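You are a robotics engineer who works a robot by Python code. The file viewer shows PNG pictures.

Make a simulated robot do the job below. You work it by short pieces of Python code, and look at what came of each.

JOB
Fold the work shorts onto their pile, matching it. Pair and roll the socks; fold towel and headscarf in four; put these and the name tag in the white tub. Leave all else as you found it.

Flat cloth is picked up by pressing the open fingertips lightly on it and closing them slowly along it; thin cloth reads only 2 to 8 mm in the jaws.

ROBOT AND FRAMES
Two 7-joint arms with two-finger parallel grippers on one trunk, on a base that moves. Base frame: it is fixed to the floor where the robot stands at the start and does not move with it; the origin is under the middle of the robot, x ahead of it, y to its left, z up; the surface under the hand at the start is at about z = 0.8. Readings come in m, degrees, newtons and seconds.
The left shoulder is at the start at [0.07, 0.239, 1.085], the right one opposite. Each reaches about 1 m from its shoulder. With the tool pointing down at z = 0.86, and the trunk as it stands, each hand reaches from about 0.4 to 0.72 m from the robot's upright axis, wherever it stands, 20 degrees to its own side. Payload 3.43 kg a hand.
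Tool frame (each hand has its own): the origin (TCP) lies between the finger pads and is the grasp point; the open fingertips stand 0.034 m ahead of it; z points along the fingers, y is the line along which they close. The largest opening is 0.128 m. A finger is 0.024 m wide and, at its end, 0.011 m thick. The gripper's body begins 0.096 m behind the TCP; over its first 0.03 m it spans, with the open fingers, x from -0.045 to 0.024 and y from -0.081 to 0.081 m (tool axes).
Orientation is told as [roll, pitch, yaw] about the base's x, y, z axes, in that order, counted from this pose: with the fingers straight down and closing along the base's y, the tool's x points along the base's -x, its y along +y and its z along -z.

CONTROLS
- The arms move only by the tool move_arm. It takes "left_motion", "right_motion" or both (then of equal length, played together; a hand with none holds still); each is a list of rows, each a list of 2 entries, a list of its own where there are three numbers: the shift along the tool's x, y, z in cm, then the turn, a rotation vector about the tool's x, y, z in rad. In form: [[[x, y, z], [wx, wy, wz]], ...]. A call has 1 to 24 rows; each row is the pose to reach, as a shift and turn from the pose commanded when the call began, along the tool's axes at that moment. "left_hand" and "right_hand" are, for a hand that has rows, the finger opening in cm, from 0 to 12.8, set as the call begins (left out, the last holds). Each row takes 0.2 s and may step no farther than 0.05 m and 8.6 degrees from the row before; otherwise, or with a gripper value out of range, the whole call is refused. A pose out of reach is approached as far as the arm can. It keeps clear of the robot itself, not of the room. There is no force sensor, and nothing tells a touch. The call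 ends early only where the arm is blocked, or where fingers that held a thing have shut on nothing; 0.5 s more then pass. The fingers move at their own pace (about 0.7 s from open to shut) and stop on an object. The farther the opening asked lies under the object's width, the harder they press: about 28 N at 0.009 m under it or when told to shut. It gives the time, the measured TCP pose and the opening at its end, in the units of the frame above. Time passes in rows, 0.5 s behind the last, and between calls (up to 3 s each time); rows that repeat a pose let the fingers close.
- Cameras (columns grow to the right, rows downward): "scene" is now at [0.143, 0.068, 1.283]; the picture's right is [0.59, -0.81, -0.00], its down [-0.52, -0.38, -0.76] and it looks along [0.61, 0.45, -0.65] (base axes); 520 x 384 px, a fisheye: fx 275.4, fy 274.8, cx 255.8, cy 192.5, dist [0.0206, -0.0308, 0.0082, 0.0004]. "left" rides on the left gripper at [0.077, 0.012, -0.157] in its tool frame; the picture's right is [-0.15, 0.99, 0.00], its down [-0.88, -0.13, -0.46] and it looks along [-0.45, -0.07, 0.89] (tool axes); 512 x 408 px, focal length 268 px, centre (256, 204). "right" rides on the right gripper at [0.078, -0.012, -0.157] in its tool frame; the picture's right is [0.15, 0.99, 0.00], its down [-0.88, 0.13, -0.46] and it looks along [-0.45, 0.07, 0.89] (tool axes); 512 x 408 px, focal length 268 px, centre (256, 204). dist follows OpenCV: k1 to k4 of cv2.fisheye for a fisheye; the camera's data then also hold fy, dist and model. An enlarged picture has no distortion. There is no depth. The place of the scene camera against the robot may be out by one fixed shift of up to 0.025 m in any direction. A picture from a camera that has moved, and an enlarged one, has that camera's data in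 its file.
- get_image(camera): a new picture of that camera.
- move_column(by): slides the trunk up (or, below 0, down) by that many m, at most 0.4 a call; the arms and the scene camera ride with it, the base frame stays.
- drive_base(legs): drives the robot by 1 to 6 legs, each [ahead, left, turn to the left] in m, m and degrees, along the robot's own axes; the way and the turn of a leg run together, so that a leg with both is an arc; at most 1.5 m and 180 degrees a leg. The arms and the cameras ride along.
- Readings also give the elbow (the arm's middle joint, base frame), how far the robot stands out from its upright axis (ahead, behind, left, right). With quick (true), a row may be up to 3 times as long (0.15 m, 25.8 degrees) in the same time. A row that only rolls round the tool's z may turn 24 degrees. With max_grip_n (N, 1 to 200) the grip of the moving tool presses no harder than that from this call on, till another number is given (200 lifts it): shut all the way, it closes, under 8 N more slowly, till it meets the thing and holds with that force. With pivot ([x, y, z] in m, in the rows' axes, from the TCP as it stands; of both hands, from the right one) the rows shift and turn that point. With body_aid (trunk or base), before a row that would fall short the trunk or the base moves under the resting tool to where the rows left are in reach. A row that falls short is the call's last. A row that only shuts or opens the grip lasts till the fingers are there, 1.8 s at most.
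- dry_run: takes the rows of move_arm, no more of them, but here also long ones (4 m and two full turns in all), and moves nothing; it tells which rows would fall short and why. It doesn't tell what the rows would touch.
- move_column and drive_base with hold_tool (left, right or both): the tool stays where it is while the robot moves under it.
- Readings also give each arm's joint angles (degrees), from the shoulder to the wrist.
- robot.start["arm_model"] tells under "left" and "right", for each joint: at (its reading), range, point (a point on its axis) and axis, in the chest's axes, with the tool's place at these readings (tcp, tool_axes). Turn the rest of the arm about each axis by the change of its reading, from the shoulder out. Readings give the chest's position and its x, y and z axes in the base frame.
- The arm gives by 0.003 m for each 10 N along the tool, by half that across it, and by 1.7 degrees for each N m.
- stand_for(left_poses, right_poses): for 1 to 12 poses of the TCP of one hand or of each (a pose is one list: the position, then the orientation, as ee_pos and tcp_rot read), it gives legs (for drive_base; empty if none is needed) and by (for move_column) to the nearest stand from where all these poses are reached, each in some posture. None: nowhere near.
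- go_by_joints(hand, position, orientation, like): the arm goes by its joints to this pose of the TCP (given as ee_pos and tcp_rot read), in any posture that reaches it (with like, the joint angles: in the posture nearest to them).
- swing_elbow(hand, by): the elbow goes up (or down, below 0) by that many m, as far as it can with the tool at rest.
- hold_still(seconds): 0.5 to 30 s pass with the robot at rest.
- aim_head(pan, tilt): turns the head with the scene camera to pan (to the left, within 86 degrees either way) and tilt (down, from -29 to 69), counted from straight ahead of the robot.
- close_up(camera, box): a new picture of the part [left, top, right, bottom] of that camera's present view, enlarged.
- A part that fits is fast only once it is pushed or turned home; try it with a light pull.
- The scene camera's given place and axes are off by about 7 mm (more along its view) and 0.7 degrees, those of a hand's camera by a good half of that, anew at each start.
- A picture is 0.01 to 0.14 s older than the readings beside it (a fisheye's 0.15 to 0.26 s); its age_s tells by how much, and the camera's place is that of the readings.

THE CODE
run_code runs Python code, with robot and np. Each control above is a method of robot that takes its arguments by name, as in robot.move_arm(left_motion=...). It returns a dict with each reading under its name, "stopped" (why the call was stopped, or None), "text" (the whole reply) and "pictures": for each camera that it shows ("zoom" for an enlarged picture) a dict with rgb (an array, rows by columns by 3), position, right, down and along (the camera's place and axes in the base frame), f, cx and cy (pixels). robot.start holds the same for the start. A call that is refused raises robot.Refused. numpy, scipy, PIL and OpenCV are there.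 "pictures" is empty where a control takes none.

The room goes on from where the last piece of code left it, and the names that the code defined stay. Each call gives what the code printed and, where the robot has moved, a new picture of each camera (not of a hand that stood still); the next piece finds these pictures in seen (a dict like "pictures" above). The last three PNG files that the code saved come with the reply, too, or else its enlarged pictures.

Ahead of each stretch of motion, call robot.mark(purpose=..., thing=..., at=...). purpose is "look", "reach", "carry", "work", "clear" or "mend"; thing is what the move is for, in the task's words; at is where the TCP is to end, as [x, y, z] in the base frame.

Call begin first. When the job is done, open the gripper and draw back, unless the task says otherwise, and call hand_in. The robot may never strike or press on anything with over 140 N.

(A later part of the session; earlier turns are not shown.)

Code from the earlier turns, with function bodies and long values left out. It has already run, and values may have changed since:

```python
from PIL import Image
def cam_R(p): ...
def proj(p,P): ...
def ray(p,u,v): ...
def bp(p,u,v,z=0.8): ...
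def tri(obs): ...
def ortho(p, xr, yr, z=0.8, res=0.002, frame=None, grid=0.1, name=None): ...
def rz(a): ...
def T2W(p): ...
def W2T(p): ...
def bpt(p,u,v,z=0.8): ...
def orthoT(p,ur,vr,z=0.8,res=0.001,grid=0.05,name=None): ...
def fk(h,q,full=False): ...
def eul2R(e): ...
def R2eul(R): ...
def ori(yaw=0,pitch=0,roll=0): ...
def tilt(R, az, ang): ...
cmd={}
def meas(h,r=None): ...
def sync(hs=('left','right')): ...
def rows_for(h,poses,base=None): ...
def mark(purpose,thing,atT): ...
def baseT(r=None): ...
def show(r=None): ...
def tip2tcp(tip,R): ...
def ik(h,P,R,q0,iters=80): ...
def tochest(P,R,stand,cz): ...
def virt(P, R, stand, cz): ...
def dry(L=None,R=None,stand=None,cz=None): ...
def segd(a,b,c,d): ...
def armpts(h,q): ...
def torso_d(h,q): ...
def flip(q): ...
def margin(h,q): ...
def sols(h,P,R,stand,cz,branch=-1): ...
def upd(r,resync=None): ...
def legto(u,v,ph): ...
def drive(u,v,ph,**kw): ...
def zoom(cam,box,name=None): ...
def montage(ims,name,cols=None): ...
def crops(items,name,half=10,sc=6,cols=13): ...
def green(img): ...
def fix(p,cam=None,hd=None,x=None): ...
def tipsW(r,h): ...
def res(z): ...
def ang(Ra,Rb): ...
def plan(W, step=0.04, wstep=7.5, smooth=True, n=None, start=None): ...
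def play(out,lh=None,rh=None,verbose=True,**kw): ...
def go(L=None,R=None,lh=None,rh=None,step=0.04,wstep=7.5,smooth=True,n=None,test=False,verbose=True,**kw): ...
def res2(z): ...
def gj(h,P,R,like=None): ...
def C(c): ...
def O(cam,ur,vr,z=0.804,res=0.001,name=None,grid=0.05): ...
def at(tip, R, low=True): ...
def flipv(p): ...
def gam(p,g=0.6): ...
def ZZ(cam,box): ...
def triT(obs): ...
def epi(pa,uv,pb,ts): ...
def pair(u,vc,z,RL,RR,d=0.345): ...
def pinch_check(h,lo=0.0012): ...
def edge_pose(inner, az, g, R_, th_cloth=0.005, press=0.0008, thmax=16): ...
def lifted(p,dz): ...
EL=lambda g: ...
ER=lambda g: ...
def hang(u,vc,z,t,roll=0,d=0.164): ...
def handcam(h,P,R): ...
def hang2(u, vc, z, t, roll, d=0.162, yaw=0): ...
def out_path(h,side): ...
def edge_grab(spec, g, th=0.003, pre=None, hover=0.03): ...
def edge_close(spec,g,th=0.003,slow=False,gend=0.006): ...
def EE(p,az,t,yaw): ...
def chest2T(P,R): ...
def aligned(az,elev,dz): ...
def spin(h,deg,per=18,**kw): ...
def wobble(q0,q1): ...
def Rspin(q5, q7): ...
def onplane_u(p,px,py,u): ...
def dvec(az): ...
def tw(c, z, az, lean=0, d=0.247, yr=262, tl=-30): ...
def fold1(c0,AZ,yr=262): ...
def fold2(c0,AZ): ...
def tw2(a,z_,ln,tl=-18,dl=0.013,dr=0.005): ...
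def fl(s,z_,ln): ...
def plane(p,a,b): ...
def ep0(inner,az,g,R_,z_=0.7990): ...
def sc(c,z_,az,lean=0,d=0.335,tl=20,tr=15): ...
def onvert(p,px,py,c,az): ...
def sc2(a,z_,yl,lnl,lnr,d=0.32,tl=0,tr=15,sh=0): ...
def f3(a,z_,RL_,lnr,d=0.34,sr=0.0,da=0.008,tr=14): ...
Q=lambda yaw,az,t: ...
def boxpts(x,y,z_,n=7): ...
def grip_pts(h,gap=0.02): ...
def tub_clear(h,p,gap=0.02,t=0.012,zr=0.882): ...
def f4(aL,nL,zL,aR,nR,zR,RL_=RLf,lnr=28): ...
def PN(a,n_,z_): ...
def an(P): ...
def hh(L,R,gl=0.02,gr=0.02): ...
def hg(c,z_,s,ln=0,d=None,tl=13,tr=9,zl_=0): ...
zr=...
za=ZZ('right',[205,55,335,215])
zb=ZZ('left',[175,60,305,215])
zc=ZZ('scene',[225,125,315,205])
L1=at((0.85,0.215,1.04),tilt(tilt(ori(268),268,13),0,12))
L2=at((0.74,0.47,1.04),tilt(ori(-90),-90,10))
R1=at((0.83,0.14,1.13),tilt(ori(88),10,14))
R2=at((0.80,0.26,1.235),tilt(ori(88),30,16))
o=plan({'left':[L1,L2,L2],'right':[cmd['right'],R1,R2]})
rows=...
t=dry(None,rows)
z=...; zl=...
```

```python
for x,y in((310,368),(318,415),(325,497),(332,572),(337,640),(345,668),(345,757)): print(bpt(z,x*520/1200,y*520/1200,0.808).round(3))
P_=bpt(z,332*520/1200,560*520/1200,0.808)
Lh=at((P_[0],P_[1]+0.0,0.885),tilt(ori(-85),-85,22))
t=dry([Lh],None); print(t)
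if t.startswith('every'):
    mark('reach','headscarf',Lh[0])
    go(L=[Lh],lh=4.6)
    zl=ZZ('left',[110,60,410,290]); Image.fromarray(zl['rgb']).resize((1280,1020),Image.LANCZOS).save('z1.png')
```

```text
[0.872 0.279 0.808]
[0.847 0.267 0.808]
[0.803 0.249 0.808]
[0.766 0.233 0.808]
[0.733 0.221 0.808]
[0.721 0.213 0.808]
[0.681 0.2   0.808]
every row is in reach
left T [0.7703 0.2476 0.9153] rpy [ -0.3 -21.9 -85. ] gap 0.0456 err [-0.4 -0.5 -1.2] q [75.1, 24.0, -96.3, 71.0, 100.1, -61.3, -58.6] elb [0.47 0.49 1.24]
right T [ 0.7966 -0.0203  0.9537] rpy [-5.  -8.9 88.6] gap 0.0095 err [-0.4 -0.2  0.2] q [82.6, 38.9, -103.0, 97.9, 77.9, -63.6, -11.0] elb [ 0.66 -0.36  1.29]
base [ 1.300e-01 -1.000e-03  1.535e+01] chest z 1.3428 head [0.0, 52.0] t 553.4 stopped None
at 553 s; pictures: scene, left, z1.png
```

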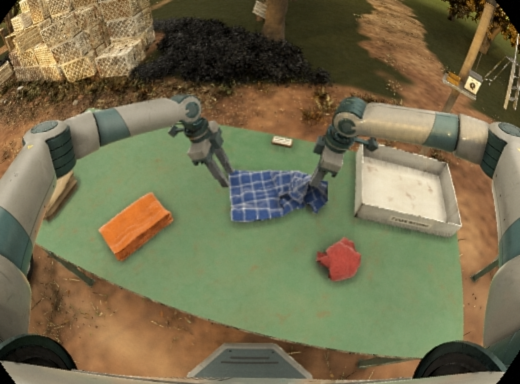

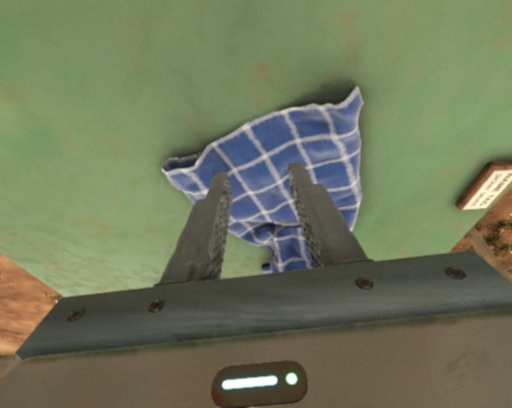

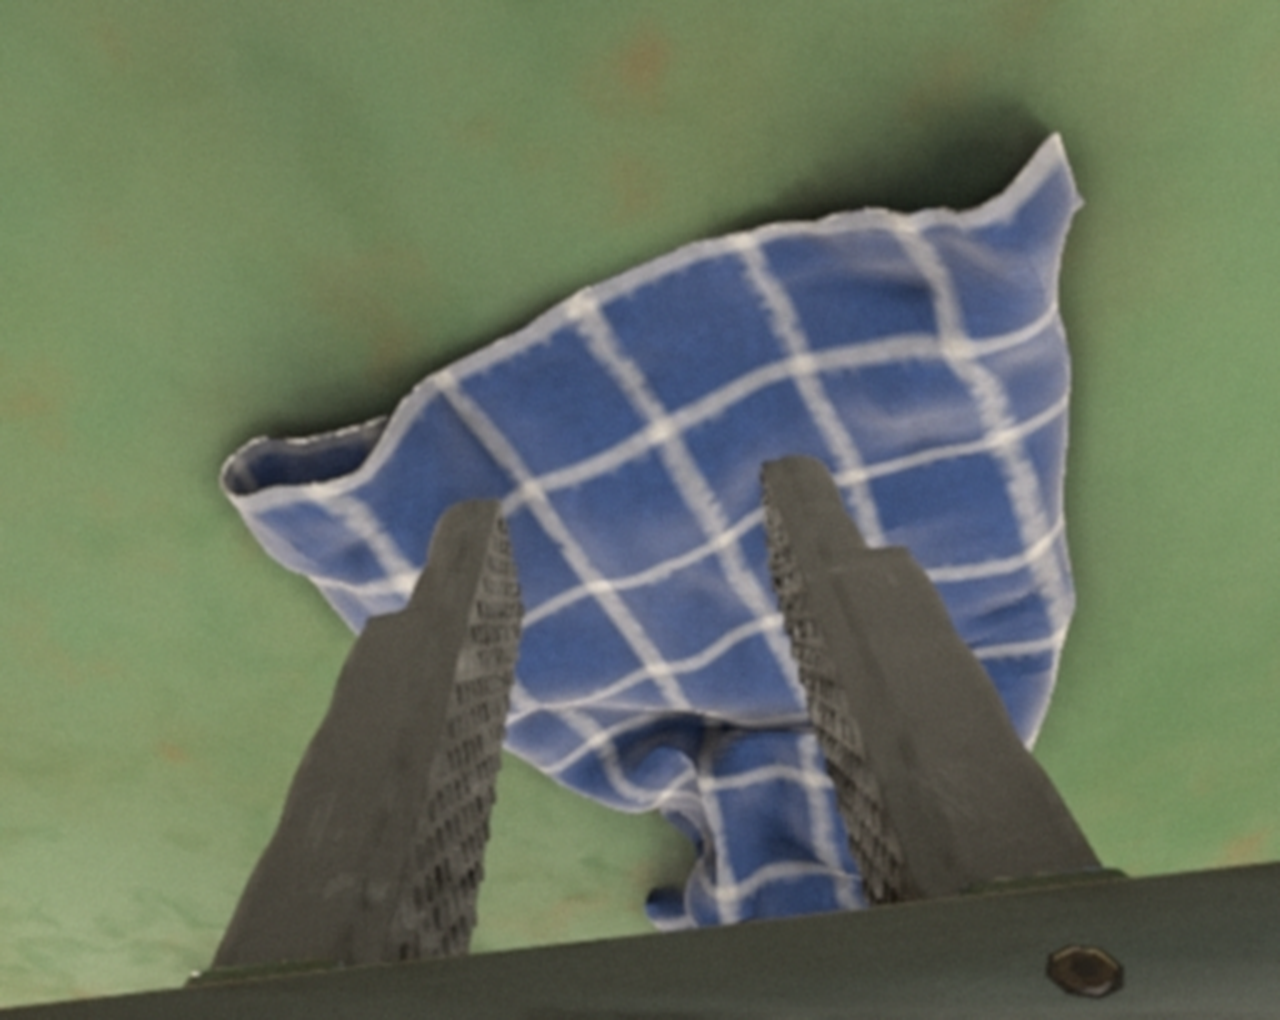

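```python
k3=512/1280; k4=520/1200
for nm,a,b in(('corner',(310,368),(1057,133)),('1',(318,415),(905,222)),('2',(325,497),(748,240)),('3',(332,572),(582,297)),('4',(337,640),(440,378)),('5',(345,668),(322,488)),('fold',(342,757),(224,480)),('x5',(433,662),(405,582)),('x4',(428,625),(530,488))):
    print(nm,triT([(z,a[0]*k4,a[1]*k4),(zl,b[0]*k3,b[1]*k3)]))
z1=ZZ('left',[315,75,385,135]); z2=ZZ('left',[150,130,250,210]); z3=ZZ('scene',[220,160,270,230]); montage([z1,z2,z3],'z1.png')
```

```text
corner (array([0.8584, 0.2743, 0.8227]), 2.6)
1 (array([0.8302, 0.2607, 0.8272]), 2.1)
2 (array([0.8017, 0.2489, 0.8092]), 1.0)
3 (array([0.7659, 0.2349, 0.8057]), 2.2)
4 (array([0.7311, 0.2202, 0.8109]), 0.9)
5 (array([0.7043, 0.2077, 0.8332]), 2.6)
fold (array([0.6755, 0.1994, 0.8168]), 0.6)
x5 (array([0.7168, 0.175 , 0.8325]), 2.1)
x4 (array([0.7481, 0.1859, 0.8118]), 0.3)
at 553 s; pictures: z1.png
```

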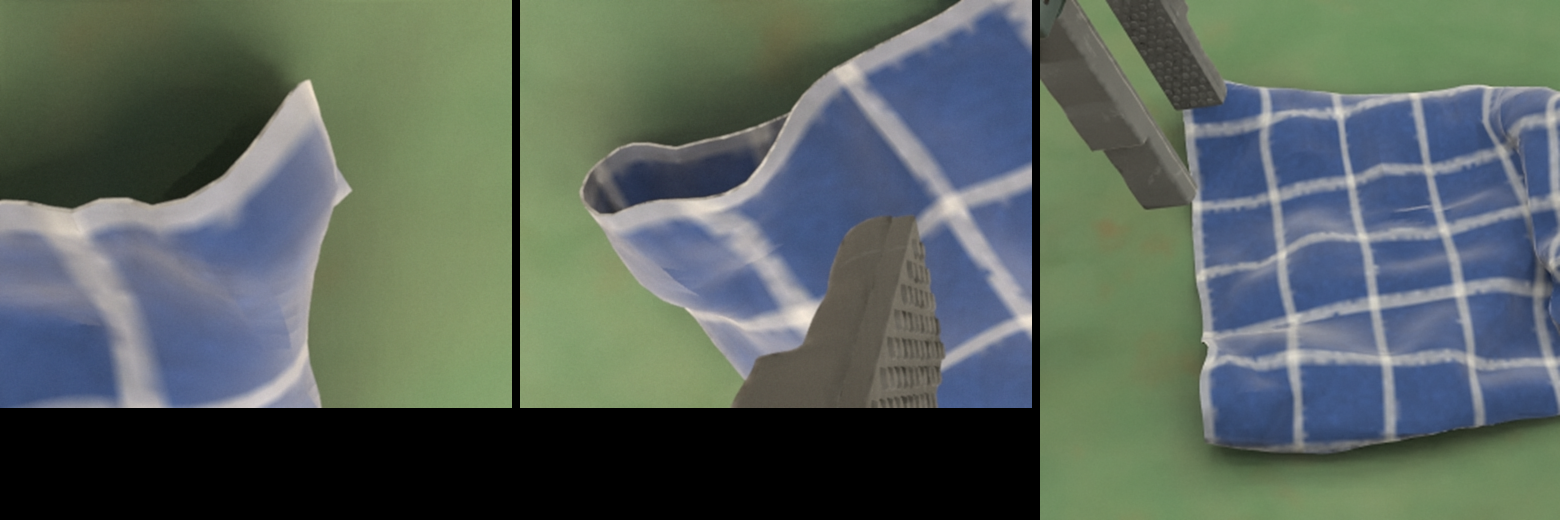

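```python
RM=tilt(ori(-69),-69,10); pM=at((0.7095,0.1915,0.8105),RM)
mark('reach','headscarf',pM[0])
go(L=[lifted(pM,0.045),pM+(0.014,)],lh=6.8,verbose=False)
zl0=ZZ('left',[156,90,356,250])
play({'left':[pM]},lh=0,max_grip_n=30)
zl=ZZ('left',[156,90,356,250]); z3=ZZ('scene',[210,170,280,240]); montage([zl0,zl,z3],'z1.png')
```

```text
left T [0.7071 0.1966 0.8431] rpy [ -0.1  -9.8 -68.6] gap 0.0027 err [-0.2 -0.4 -0.9] q [73.9, 20.1, -107.1, 84.2, 78.8, -56.9, -15.9] elb [0.48 0.46 1.22]
right T [ 0.7965 -0.0204  0.9535] rpy [-5.  -8.9 88.6] gap 0.0095 err [-0.6 -0.3  0. ] q [82.5, 38.9, -103.1, 97.7, 77.9, -63.5, -11.0] elb [ 0.66 -0.36  1.29]
base [ 1.300e-01 -1.000e-03  1.535e+01] chest z 1.3437 head [0.0, 52.0] t 556.7 stopped None
at 557 s; pictures: scene, left, z1.png
```

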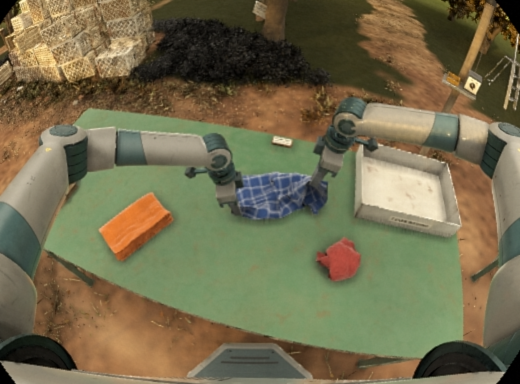

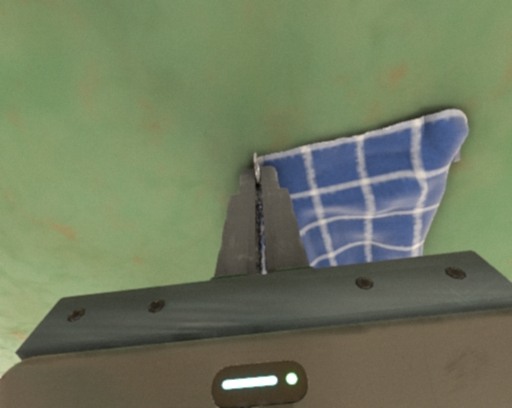

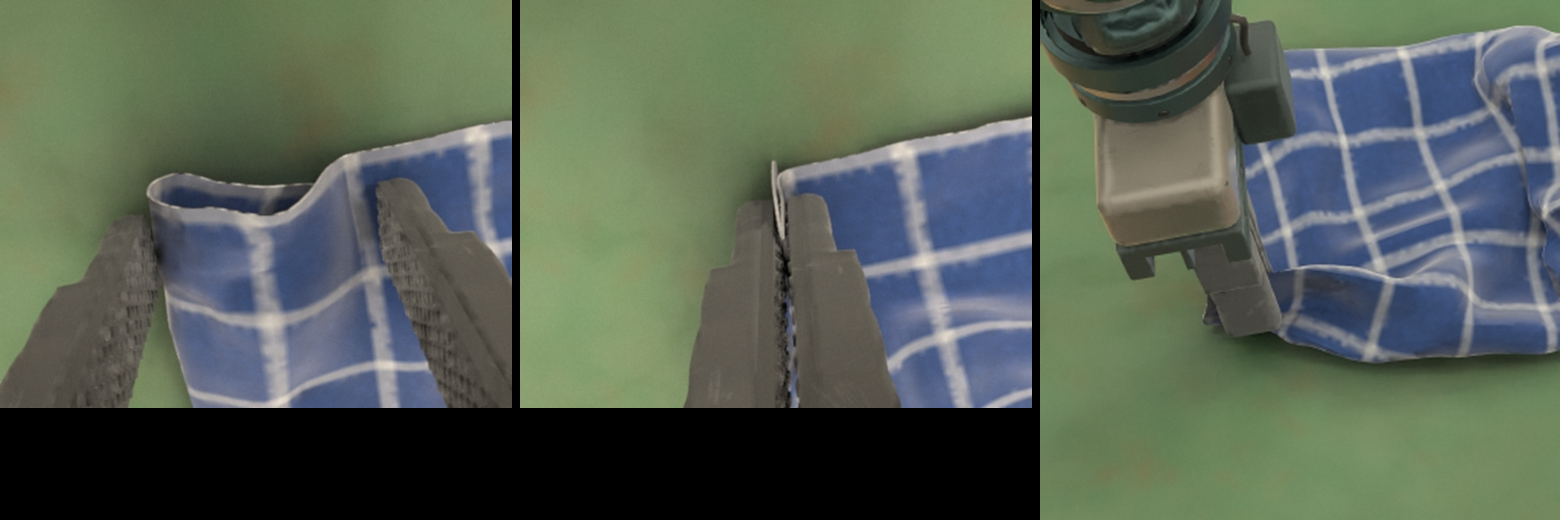

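```python
def hs(c,z_,s,ln=0,d=0.326,tl=10,tr=0,dz=0.012):
    # spine from the right hand to the left along azimuth s; ln: fingers lean toward s-90
    c=np.array([c[0],c[1],z_]); w=dvec(s)
    RL_=tilt(tilt(ori(s+180),s+180,tl),s-90,ln); RR_=tilt(tilt(ori(s),s,tr),s-90,ln)
    off=dvec(s-90)*dz*np.sin(np.radians(ln))-np.array([0,0,dz*np.cos(np.radians(ln))])*(1 if z_>0.85 else 0.2)
    return at(c+w*d/2+off,RL_),at(c-w*d/2,RR_)
uc=0.367+0.163
dr=[hs((uc,0.335),1.0,180,0,tr=-8),hs((uc,0.24),0.92,180,18,tr=-8),hs((uc,0.135),0.818,180,34,tr=-6),hs((uc,0.09),0.82,180,34,tr=-6)]
up=[hs((0.74,0.11),0.96,122,0,d=0.27,tr=6),hs((0.70,0.16),1.04,140,0,d=0.315,tr=2)]
print(dry([x[0] for x in up],[x[1] for x in up]))
for stand in((0.0,-0.06,40),(0.0,-0.02,35),(-0.03,0.0,35),(-0.02,0.05,30)):
    sq=[hs((0.62,0.26),1.03,160,0,tr=-4)]+dr
    print(stand,dry([x[0] for x in sq],[x[1] for x in sq],stand,1.343)[:420])
```

```text
every row is in reach
(0.0, -0.06, 40) every row is in reach
(0.0, -0.02, 35) every row is in reach
(-0.03, 0.0, 35) every row is in reach
(-0.02, 0.05, 30) left hand would fall short: row 5 (row 5: the arm would meet the robot's body; short by 0.023 m and 0.0 degrees; no clear posture reaches the last pose from here; it does with the base -0.1 m ahead and 0.0 to the left; it does with the tool turned by [-15.0, -1.0, -2.0] degrees about the base axes; with body_aid the robot looks for a place from which the rows are in reach)
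at 557 s; pictures: scene
```

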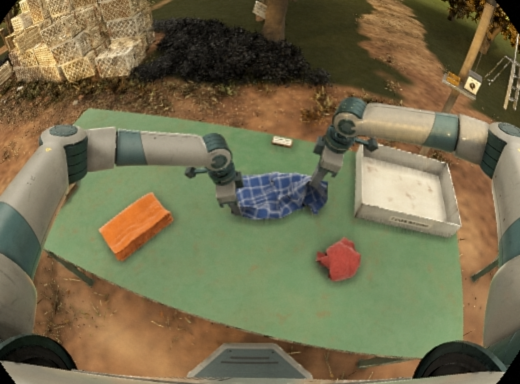

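```python
mark('mend','headscarf',up[-1][0][0])
L0=at((0.70,0.20,0.88),tilt(ori(-66),-66,10)); R0=at((0.805,-0.015,0.935),tilt(ori(100),90,9))
go(L=[L0]+[x[0] for x in up],R=[R0]+[x[1] for x in up],step=0.03)
z=ZZ('scene',[180,100,340,260]); Image.fromarray(z['rgb']).resize((1040,1040),Image.LANCZOS).save('z1.png')
```

```text
Traceback (most recent call last):
  File "code14", line 53, in go
    return play(out,lh,rh,verbose,**kw)
  File "code14", line 40, in play
    if np.linalg.norm(meas(h)[0]-cmd[h][0])>0.015: bad=True
                      ~~~~^^^
  File "code6", line 12, in meas
    r=r or st['r']; return W2T(r[h+'_ee_pos']), RT.T@eul2R(r[h+'_tcp_rot'])
                                                     ~~~~~^^^^^^^^^^^^^^^^^
  File "code6", line 3, in eul2R
    def eul2R(e): return Rot.from_euler('xyz',e,degrees=True).as_matrix()@R0
                         ~~~~~~~~~~~~~~~~~~~~~~~~~~~~~~~~~~~~~~~~~~~~~~~~^~~
ValueError: setting an array element with a sequence. The requested array has an inhomogeneous shape after 2 dimensions. The detected shape was (2, 3) + inhomogeneous part.
at 560 s; pictures: scene, right, left
```

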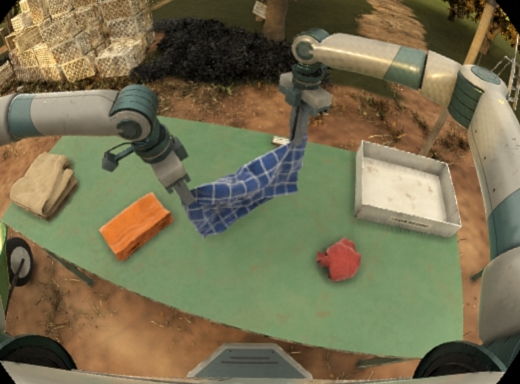

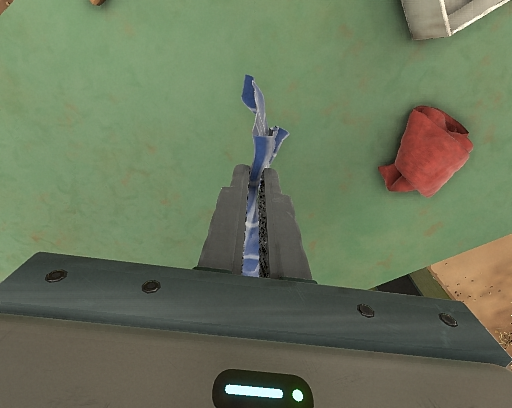

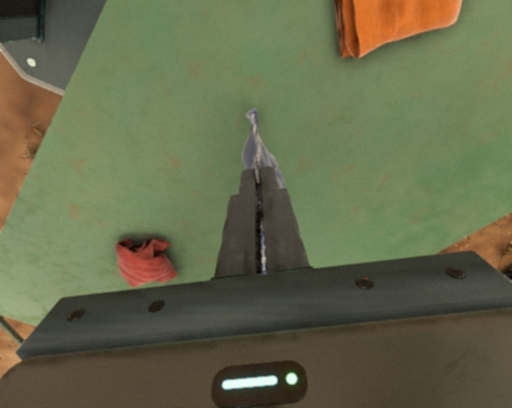

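```python
R0=np.diag([-1.,1.,-1.])
cmd['left']=up[-1][0]; cmd['right']=up[-1][1]; show()
z=ZZ('scene',[170,110,330,260]); Image.fromarray(z['rgb']).resize((1040,1040),Image.LANCZOS).save('z1.png')
zl=ZZ('left',[196,90,326,220]); zr=ZZ('right',[196,60,326,200]); montage([zl,zr],'z2.png')
```

```text
left T [0.5736 0.2644 1.0596] rpy [ -0.3 -10.1 -40. ] gap 0.0025 err [-1.2 -0.6 -1.9] q [92.9, 42.2, -102.6, 127.0, 80.0, -71.3, 31.1] elb [0.39 0.59 1.35]
right T [0.8204 0.0591 1.0746] rpy [  0.   -1.9 139.7] gap 0.009 err [-1.1  1.1  0.6] q [93.0, 24.6, -100.0, 82.0, 95.6, -80.9, -68.0] elb [ 0.69 -0.25  1.36]
base [ 1.300e-01 -1.000e-03  1.535e+01] chest z 1.3441 head [0.0, 52.0] t 560.0 stopped None
at 560 s; pictures: z1.png, z2.png
```

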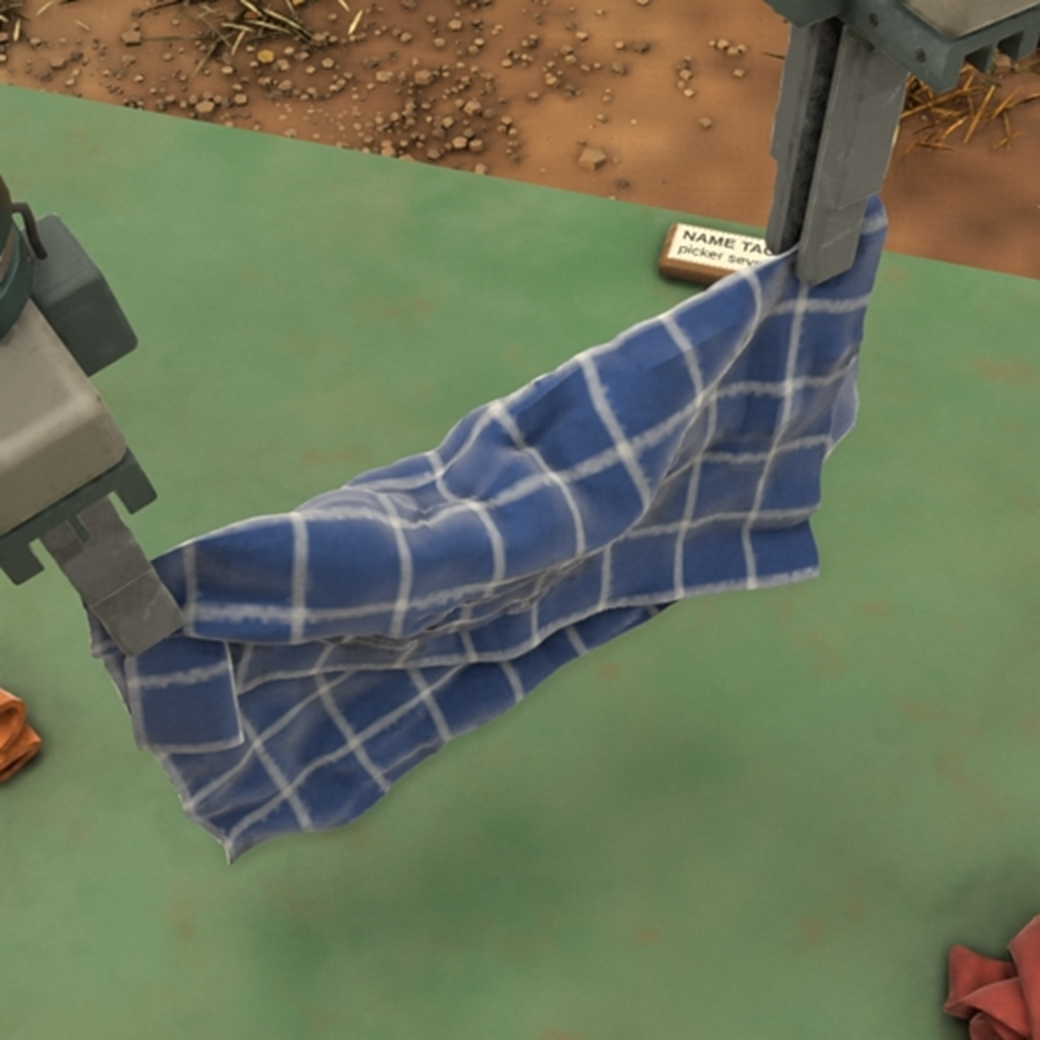

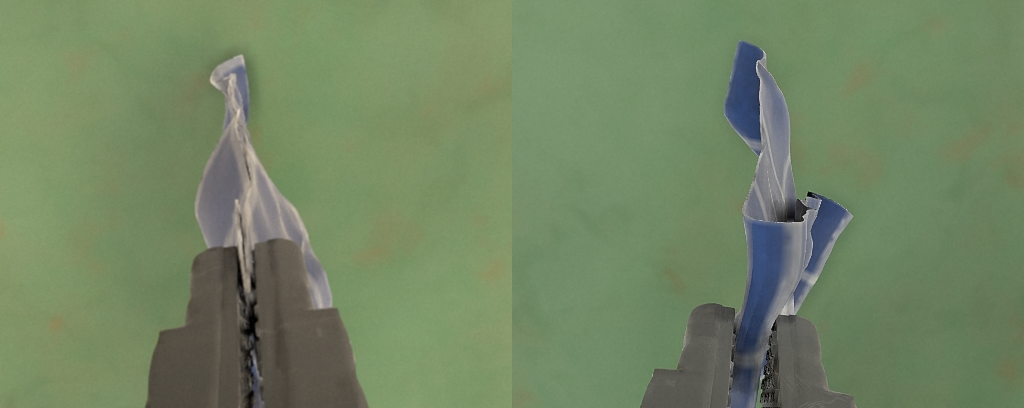

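```python
z=ZZ('scene',[178,175,248,245]); Image.fromarray(z['rgb']).resize((1200,1200),Image.LANCZOS).save('z1.png')
```

```text
at 560 s; pictures: z1.png
```

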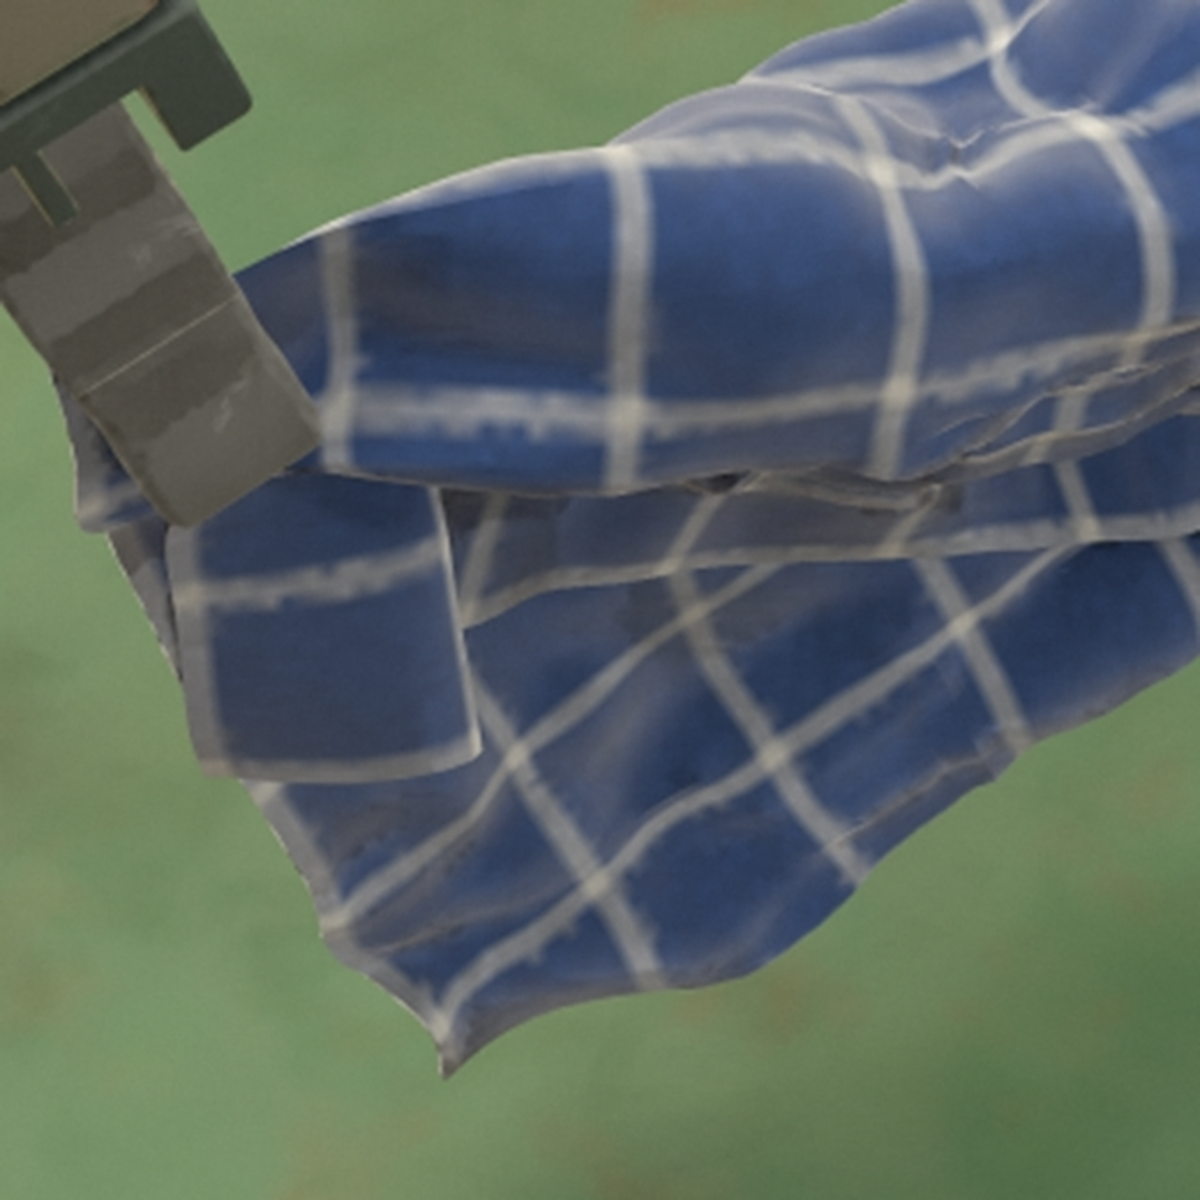

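```python
mark('mend','headscarf',(0.41,0.14,0.85))
upd(robot.move_column(by=0.035),('left','right'))
drive(-0.02,-0.02,35)
def hs2(uc,vl,vr,zl,zr,ln,d=0.331,tl=10,tr=-7):
    du=np.sqrt(max(0,d*d-(vl-vr)**2-(zl-zr+0.012)**2))
    return at((uc-du/2,vl,zl),tilt(tilt(ori(0),0,tl),90,ln)),at((uc+du/2,vr,zr),tilt(tilt(ori(180),180,tr),90,ln))
uc1=0.575
sq=[hs2(uc1,0.39,0.335,1.05,1.03,0)]
rows=[hs2(uc1,*a) for a in((0.385,0.335,1.035,1.01,0),(0.325,0.29,1.005,0.98,6),(0.265,0.24,0.955,0.935,12),(0.21,0.195,0.90,0.89,18),(0.17,0.16,0.85,0.85,22),(0.15,0.145,0.825,0.83,24))]
t=dry([x[0] for x in sq+rows],[x[1] for x in sq+rows]); print(t)
if t.startswith('every'):
    go(L=[sq[0][0]],R=[sq[0][1]],verbose=False)
    play({'left':[x[0] for x in rows],'right':[x[1] for x in rows]},quick=True)
    z=ZZ('scene',[160,140,360,330]); Image.fromarray(z['rgb']).resize((1040,1040),Image.LANCZOS).save('z1.png')
```

```text
every row is in reach
left T [0.404  0.1361 0.8561] rpy [24.4 -9.1 -4.2] gap 0.0025 err [ 0.4 -0.3  0.5] q [68.5, -11.8, -120.4, 92.6, 51.8, -89.3, 81.2] elb [0.28 0.34 1.21]
right T [0.737  0.1298 0.8603] rpy [-24.1   6.4 177.1] gap 0.0021 err [ 0.7 -1.5 -0.5] q [67.3, 43.8, -100.6, 75.9, 80.1, -35.8, -108.1] elb [ 0.58 -0.23  1.25]
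base [-1.400e-02 -2.200e-02  3.445e+01] chest z 1.3809 head [0.0, 52.0] t 568.8 stopped None
at 569 s; pictures: scene, right, left, z1.png
```

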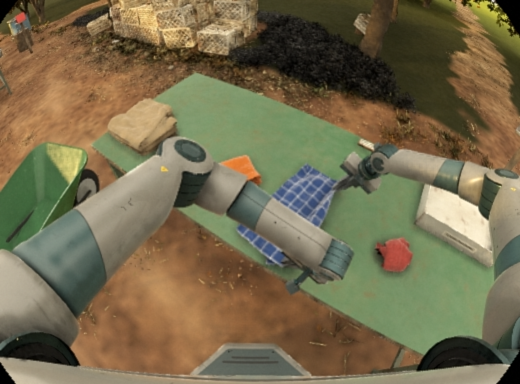

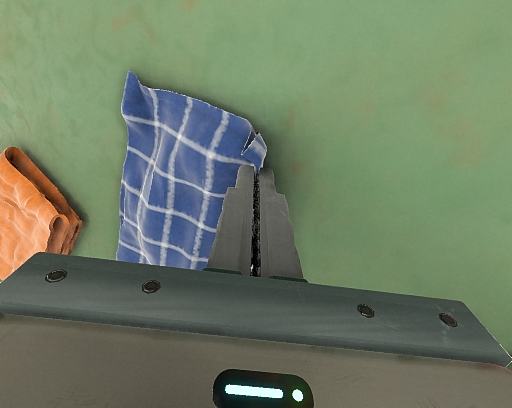

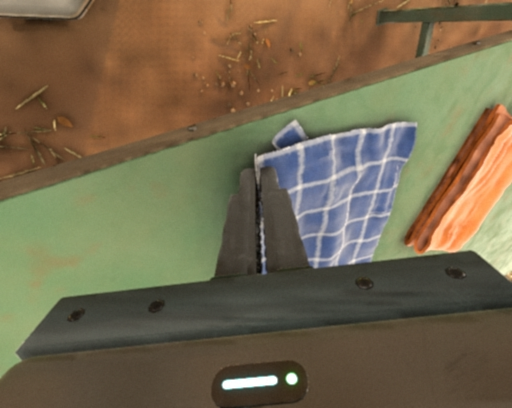

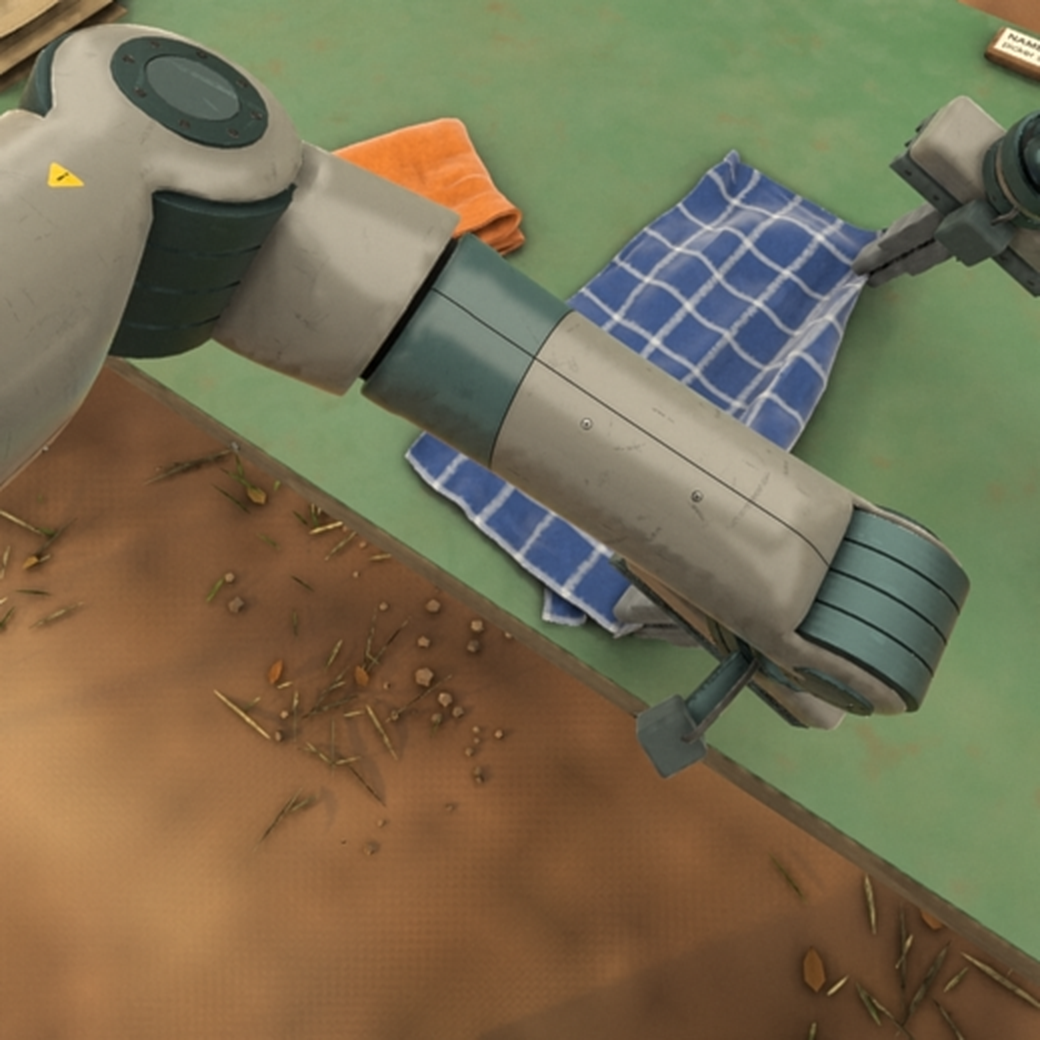

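```python
zl=ZZ('left',[235,90,435,220]); Image.fromarray(zl['rgb']).resize((1280,1020),Image.LANCZOS).save('z1.png')
zs=ZZ('scene',[228,215,298,280]); Image.fromarray(zs['rgb']).resize((1040,1040),Image.LANCZOS).save('z2.png')
```

```text
at 569 s; pictures: z1.png, z2.png
```

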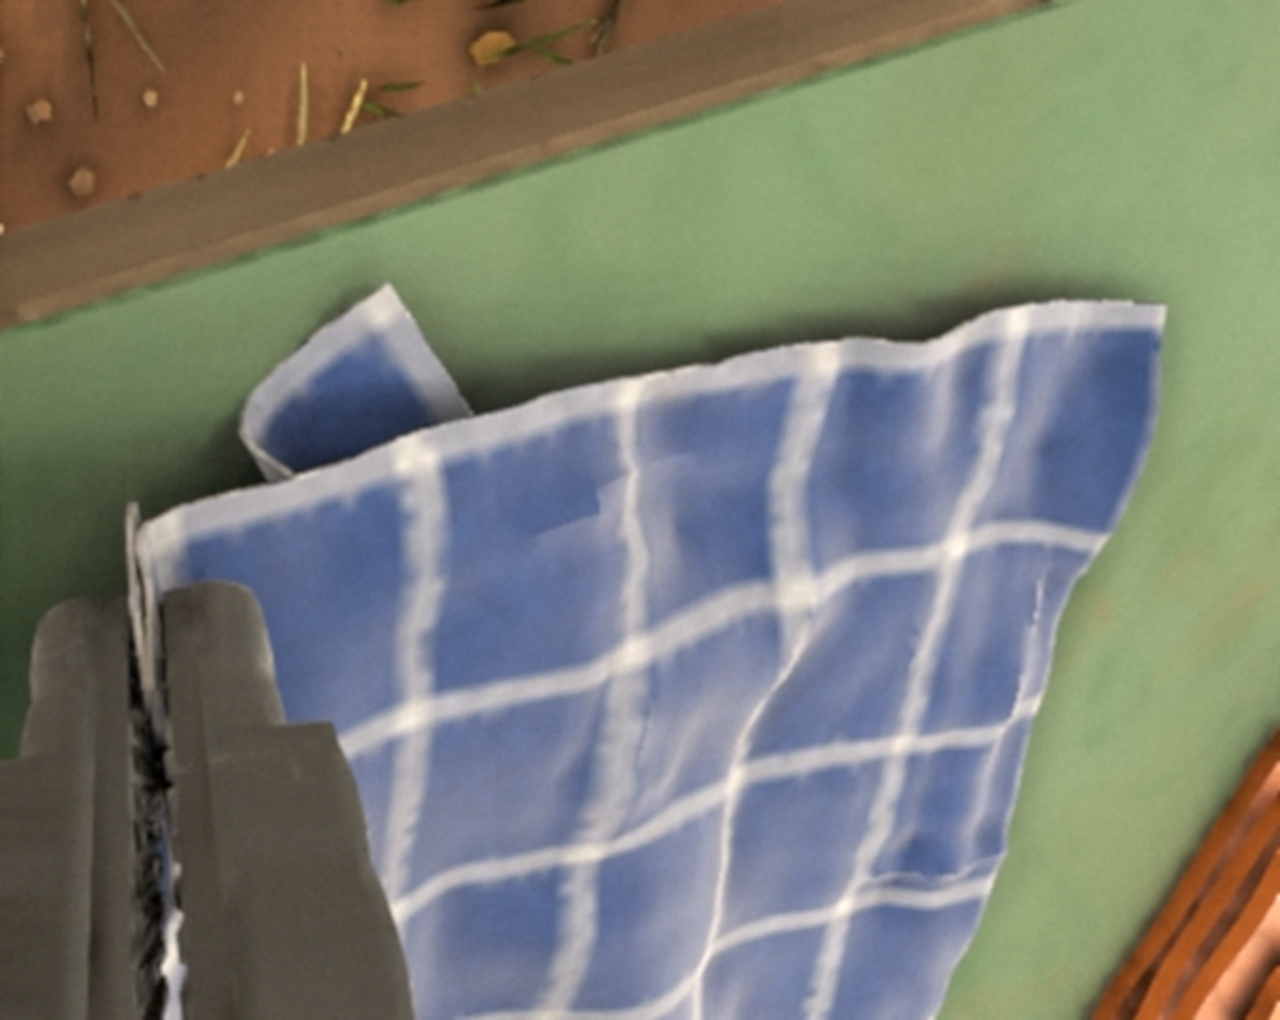

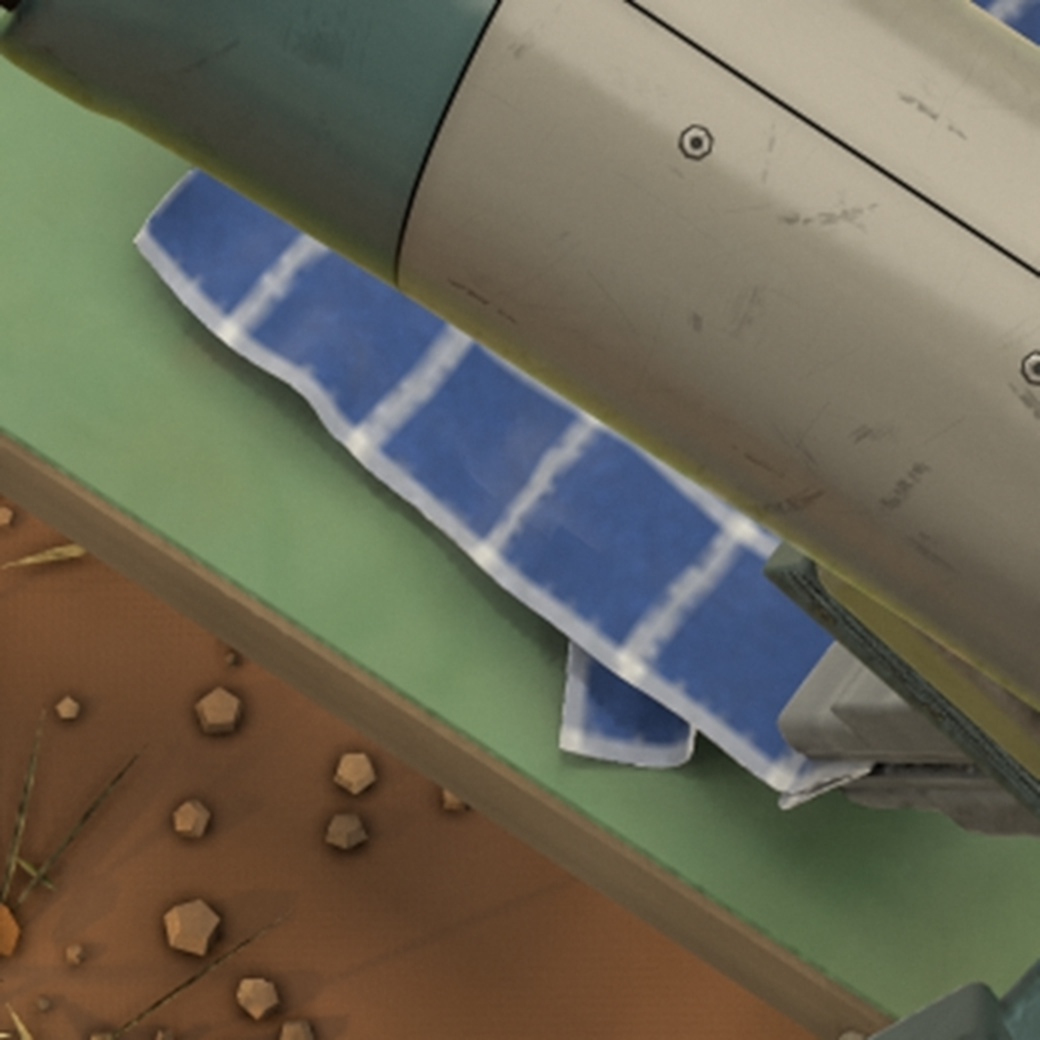

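```python
RLa=lambda ln,tl=10: tilt(tilt(ori(0),0,tl),90,ln)
a0=at((0.41,0.147,0.815),RLa(34)); a1=at((0.41,0.143,0.816),RLa(34)); a2=at((0.41,0.108,0.816),RLa(32)); a3=at((0.412,0.125,0.85),RLa(15,8)); a4=at((0.415,0.15,0.85),RLa(0,6))
t=dry([a0,a1,a2,a3,a4],None); print(t)
if t.startswith('every'):
    mark('mend','headscarf',a4[0])
    go(L=[a0],verbose=False)
    play({'left':[a1,a1]},lh=1.0,verbose=False)
    go(L=[a2+(0.014,),a3],verbose=False)
    go(L=[a4],lh=4.0)
    zl=ZZ('left',[150,50,410,250]); Image.fromarray(zl['rgb']).resize((1280,1020),Image.LANCZOS).save('z1.png')
```

```text
every row is in reach
left T [0.4112 0.1507 0.8838] rpy [ 0.2 -6.  -0.2] gap 0.0401 err [-0.2  0.7 -0. ] q [66.8, 3.9, -105.4, 99.1, 57.8, -76.0, 67.6] elb [0.22 0.44 1.2 ]
right T [0.7369 0.1298 0.8603] rpy [-24.1   6.5 177.2] gap 0.0021 err [ 0.6 -1.5 -0.5] q [67.3, 43.8, -100.6, 75.9, 80.2, -35.8, -108.1] elb [ 0.58 -0.23  1.25]
base [-1.400e-02 -2.200e-02  3.445e+01] chest z 1.3807 head [0.0, 52.0] t 574.4 stopped None
at 574 s; pictures: scene, left, z1.png
```

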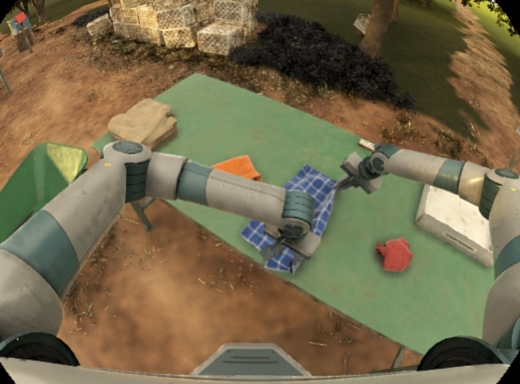

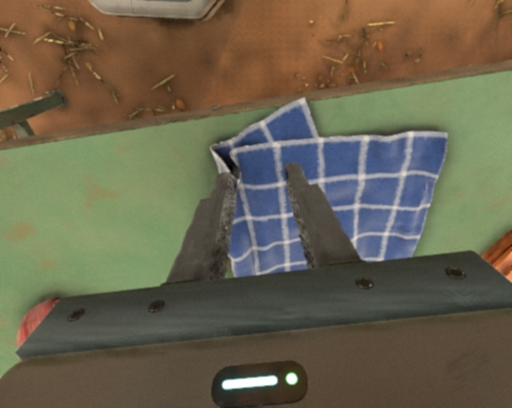

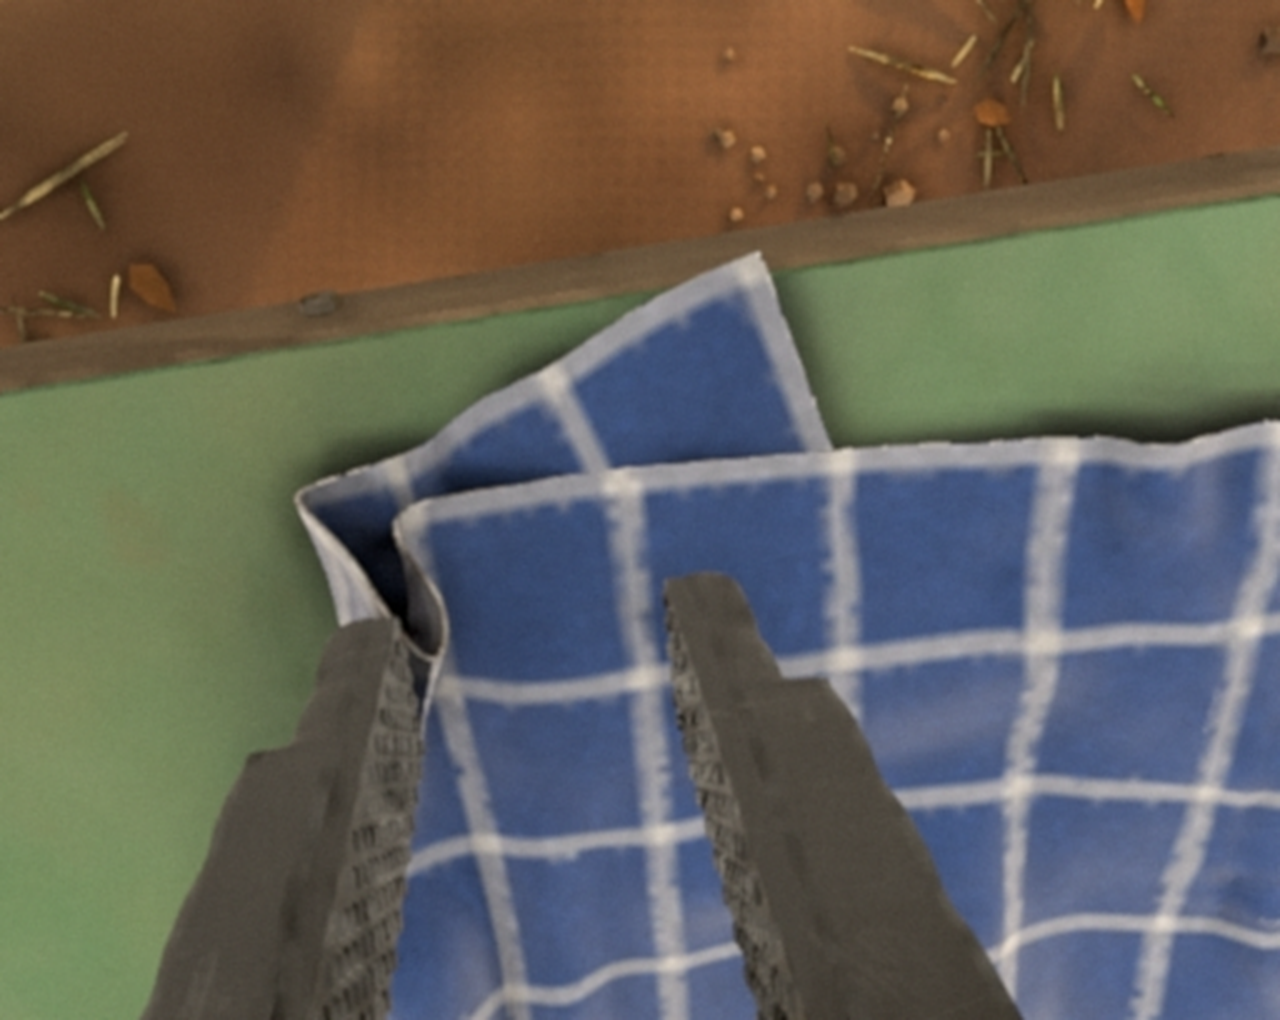

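```python
pl=C('left')
NLc=bpt(zl,760*k3,254*k3,0.803); NRc=bpt(pl,448,133,0.804); print('NL',NLc,'NR',NRc)
print('NL edges',bpt(zl,552*k3,370*k3,0.803).round(3),bpt(zl,830*k3,445*k3,0.803).round(3),'NR edges',bpt(pl,413,132,0.805).round(3),bpt(pl,439,175,0.804).round(3))
print('table edge',[bpt(zl,x*k3,y*k3,0.8005).round(4).tolist() for x,y in((10,392),(400,330),(900,252),(1270,200))])
UE=0.376
def sw_pose(tip,az,yaw,g,t=45):
    # tip: pad-side end of the upper finger; the fingers point toward az, t from upright
    R_=tilt(ori(yaw),az,t); dn=-dvec(az)*np.cos(np.radians(t))-np.array([0,0,np.sin(np.radians(t))])
    return at(np.asarray(tip,float)+dn*g/2,R_)
pNL=[sw_pose((0.385,0.215,0.83),10,-80,0.05),sw_pose((0.372,0.215,0.801),10,-80,0.0)]
pNR=[sw_pose((0.425,0.33,0.83),-15,-105,0.08),sw_pose((0.372,0.335,0.801),-15,-105,0.0)]
rmid=at((0.55,0.0,0.95),ori(90))
print('V1',dry([lifted(pNR[0],0.05)]*2+pNR,[rmid,at((0.45,0.1,0.93),tilt(ori(0),10,30))]+pNL)[:500])
qNR=[sw_pose((0.425,0.33,0.83),20,110,0.08),sw_pose((0.372,0.335,0.801),20,110,0.0)]
Lw=at((0.30,0.62,1.05),tilt(ori(-30),0,20))
print('V2',dry([Lw]*4,[rmid,lifted(qNR[0],0.1)]+qNR)[:500])
st_=(-0.02,0.50,-35)
print('V3',dry([lifted(pNR[0],0.05)]*2+pNR,[at((0.45,0.1,0.95),tilt(ori(30),10,30)),at((0.45,0.1,0.93),tilt(ori(-40),10,30))]+pNL,st_,1.38)[:500])
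```

```text
NL [0.36845956 0.19531429 0.803     ] NR [0.41649435 0.31962913 0.804     ]
NL edges [0.382 0.159 0.803] [0.403 0.206 0.803] NR edges [0.41  0.288 0.805] [0.458 0.321 0.804]
table edge [[0.3724, 0.0651, 0.8005], [0.3722, 0.134, 0.8005], [0.3722, 0.219, 0.8005], [0.3731, 0.2798, 0.8005]]
V1 every row is in reach
V2 every row is in reach
V3 every row is in reach
at 574 s; pictures: scene
```

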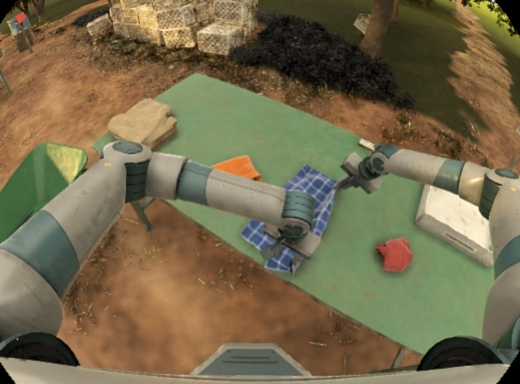

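```python
UE=0.366
RRa_=lambda ln: tilt(tilt(ori(180),180,-7),90,ln)
r1=at((0.74,0.141,0.831),RRa_(24)); r2=at((0.74,0.112,0.84),RRa_(24)); r3=at((0.62,0.12,0.95),tilt(ori(145),40,20))
tipNR=np.array([0.438,0.306,0.8008]); gN=0.12
hovR=sw_pose(tipNR+[0,0,0.025],10,100,gN); r4=lifted(sw_pose((0.44,0.27,0.86),10,108,gN),0.06)
l1=at((0.39,0.30,0.93),tilt(ori(-15),0,12)); l2=at((0.34,0.52,1.0),tilt(ori(-40),-10,22)); l3=at((0.33,0.60,1.0),tilt(ori(-50),-15,25))
Ls=[lifted(cmd['left'],0.02),l1,l2,l3,l3]; Rs=[r2,lifted(r2,0.05),r3,r4,hovR]
o=plan({'left':Ls,'right':Rs},0.04,8); print(len(o['left']),min(hh(a,b,0.04,0.12) for a,b in zip(o['left'],o['right'])))
t=dry(Ls,Rs); print(t)
def low_pts(h,p,g):
    X=grip_pts(h,g)@p[1].T+p[0]; X=X[X[:,0]>0.368]; return round(float(X[:,2].min()),3) if len(X) else None
print([low_pts('right',p,gN) for p in o['right'][-8:]])
```

```text
22 0.165
every row is in reach
[0.898, 0.884, 0.868, 0.857, 0.923, 0.902, 0.867, 0.826]
at 574 s; pictures: scene
```

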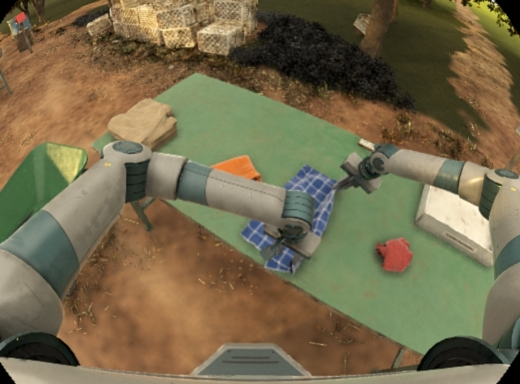

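```python
mark('mend','headscarf',hovR[0])
play({'right':[r1]},rh=1.0,verbose=False)
print([low_pts('right',p,gN) for p in o['right']])
play({h:o[h][:11] for h in o},verbose=False)
play({h:o[h][11:] for h in o},rh=gN*100)
z=ZZ('scene',[190,150,350,300]); Image.fromarray(z['rgb']).resize((1040,1040),Image.LANCZOS).save('z1.png')
```

```text
[0.811, 0.822, 0.834, 0.846, 0.857, 0.868, 0.882, 0.895, 0.907, 0.918, 0.924, 0.924, 0.918, 0.909, 0.898, 0.884, 0.868, 0.857, 0.923, 0.902, 0.867, 0.826]
left T [0.3159 0.6037 1.0311] rpy [ 14.8 -20.2 -52.6] gap 0.0401 err [-0.2 -0.   0.3] q [88.3, 59.6, -108.6, 102.6, 87.6, -45.9, -42.2] elb [-0.1   0.64  1.36]
right T [0.3728 0.2948 0.8076] rpy [-45.    0.   99.9] gap 0.1197 err [0.3 0.3 0.2] q [44.8, 1.6, -103.8, 88.0, 6.1, -102.5, 32.1] elb [0.41 0.01 1.07]
base [-1.400e-02 -2.200e-02  3.445e+01] chest z 1.3802 head [0.0, 52.0] t 582.8 stopped None
at 583 s; pictures: scene, right, left, z1.png
```

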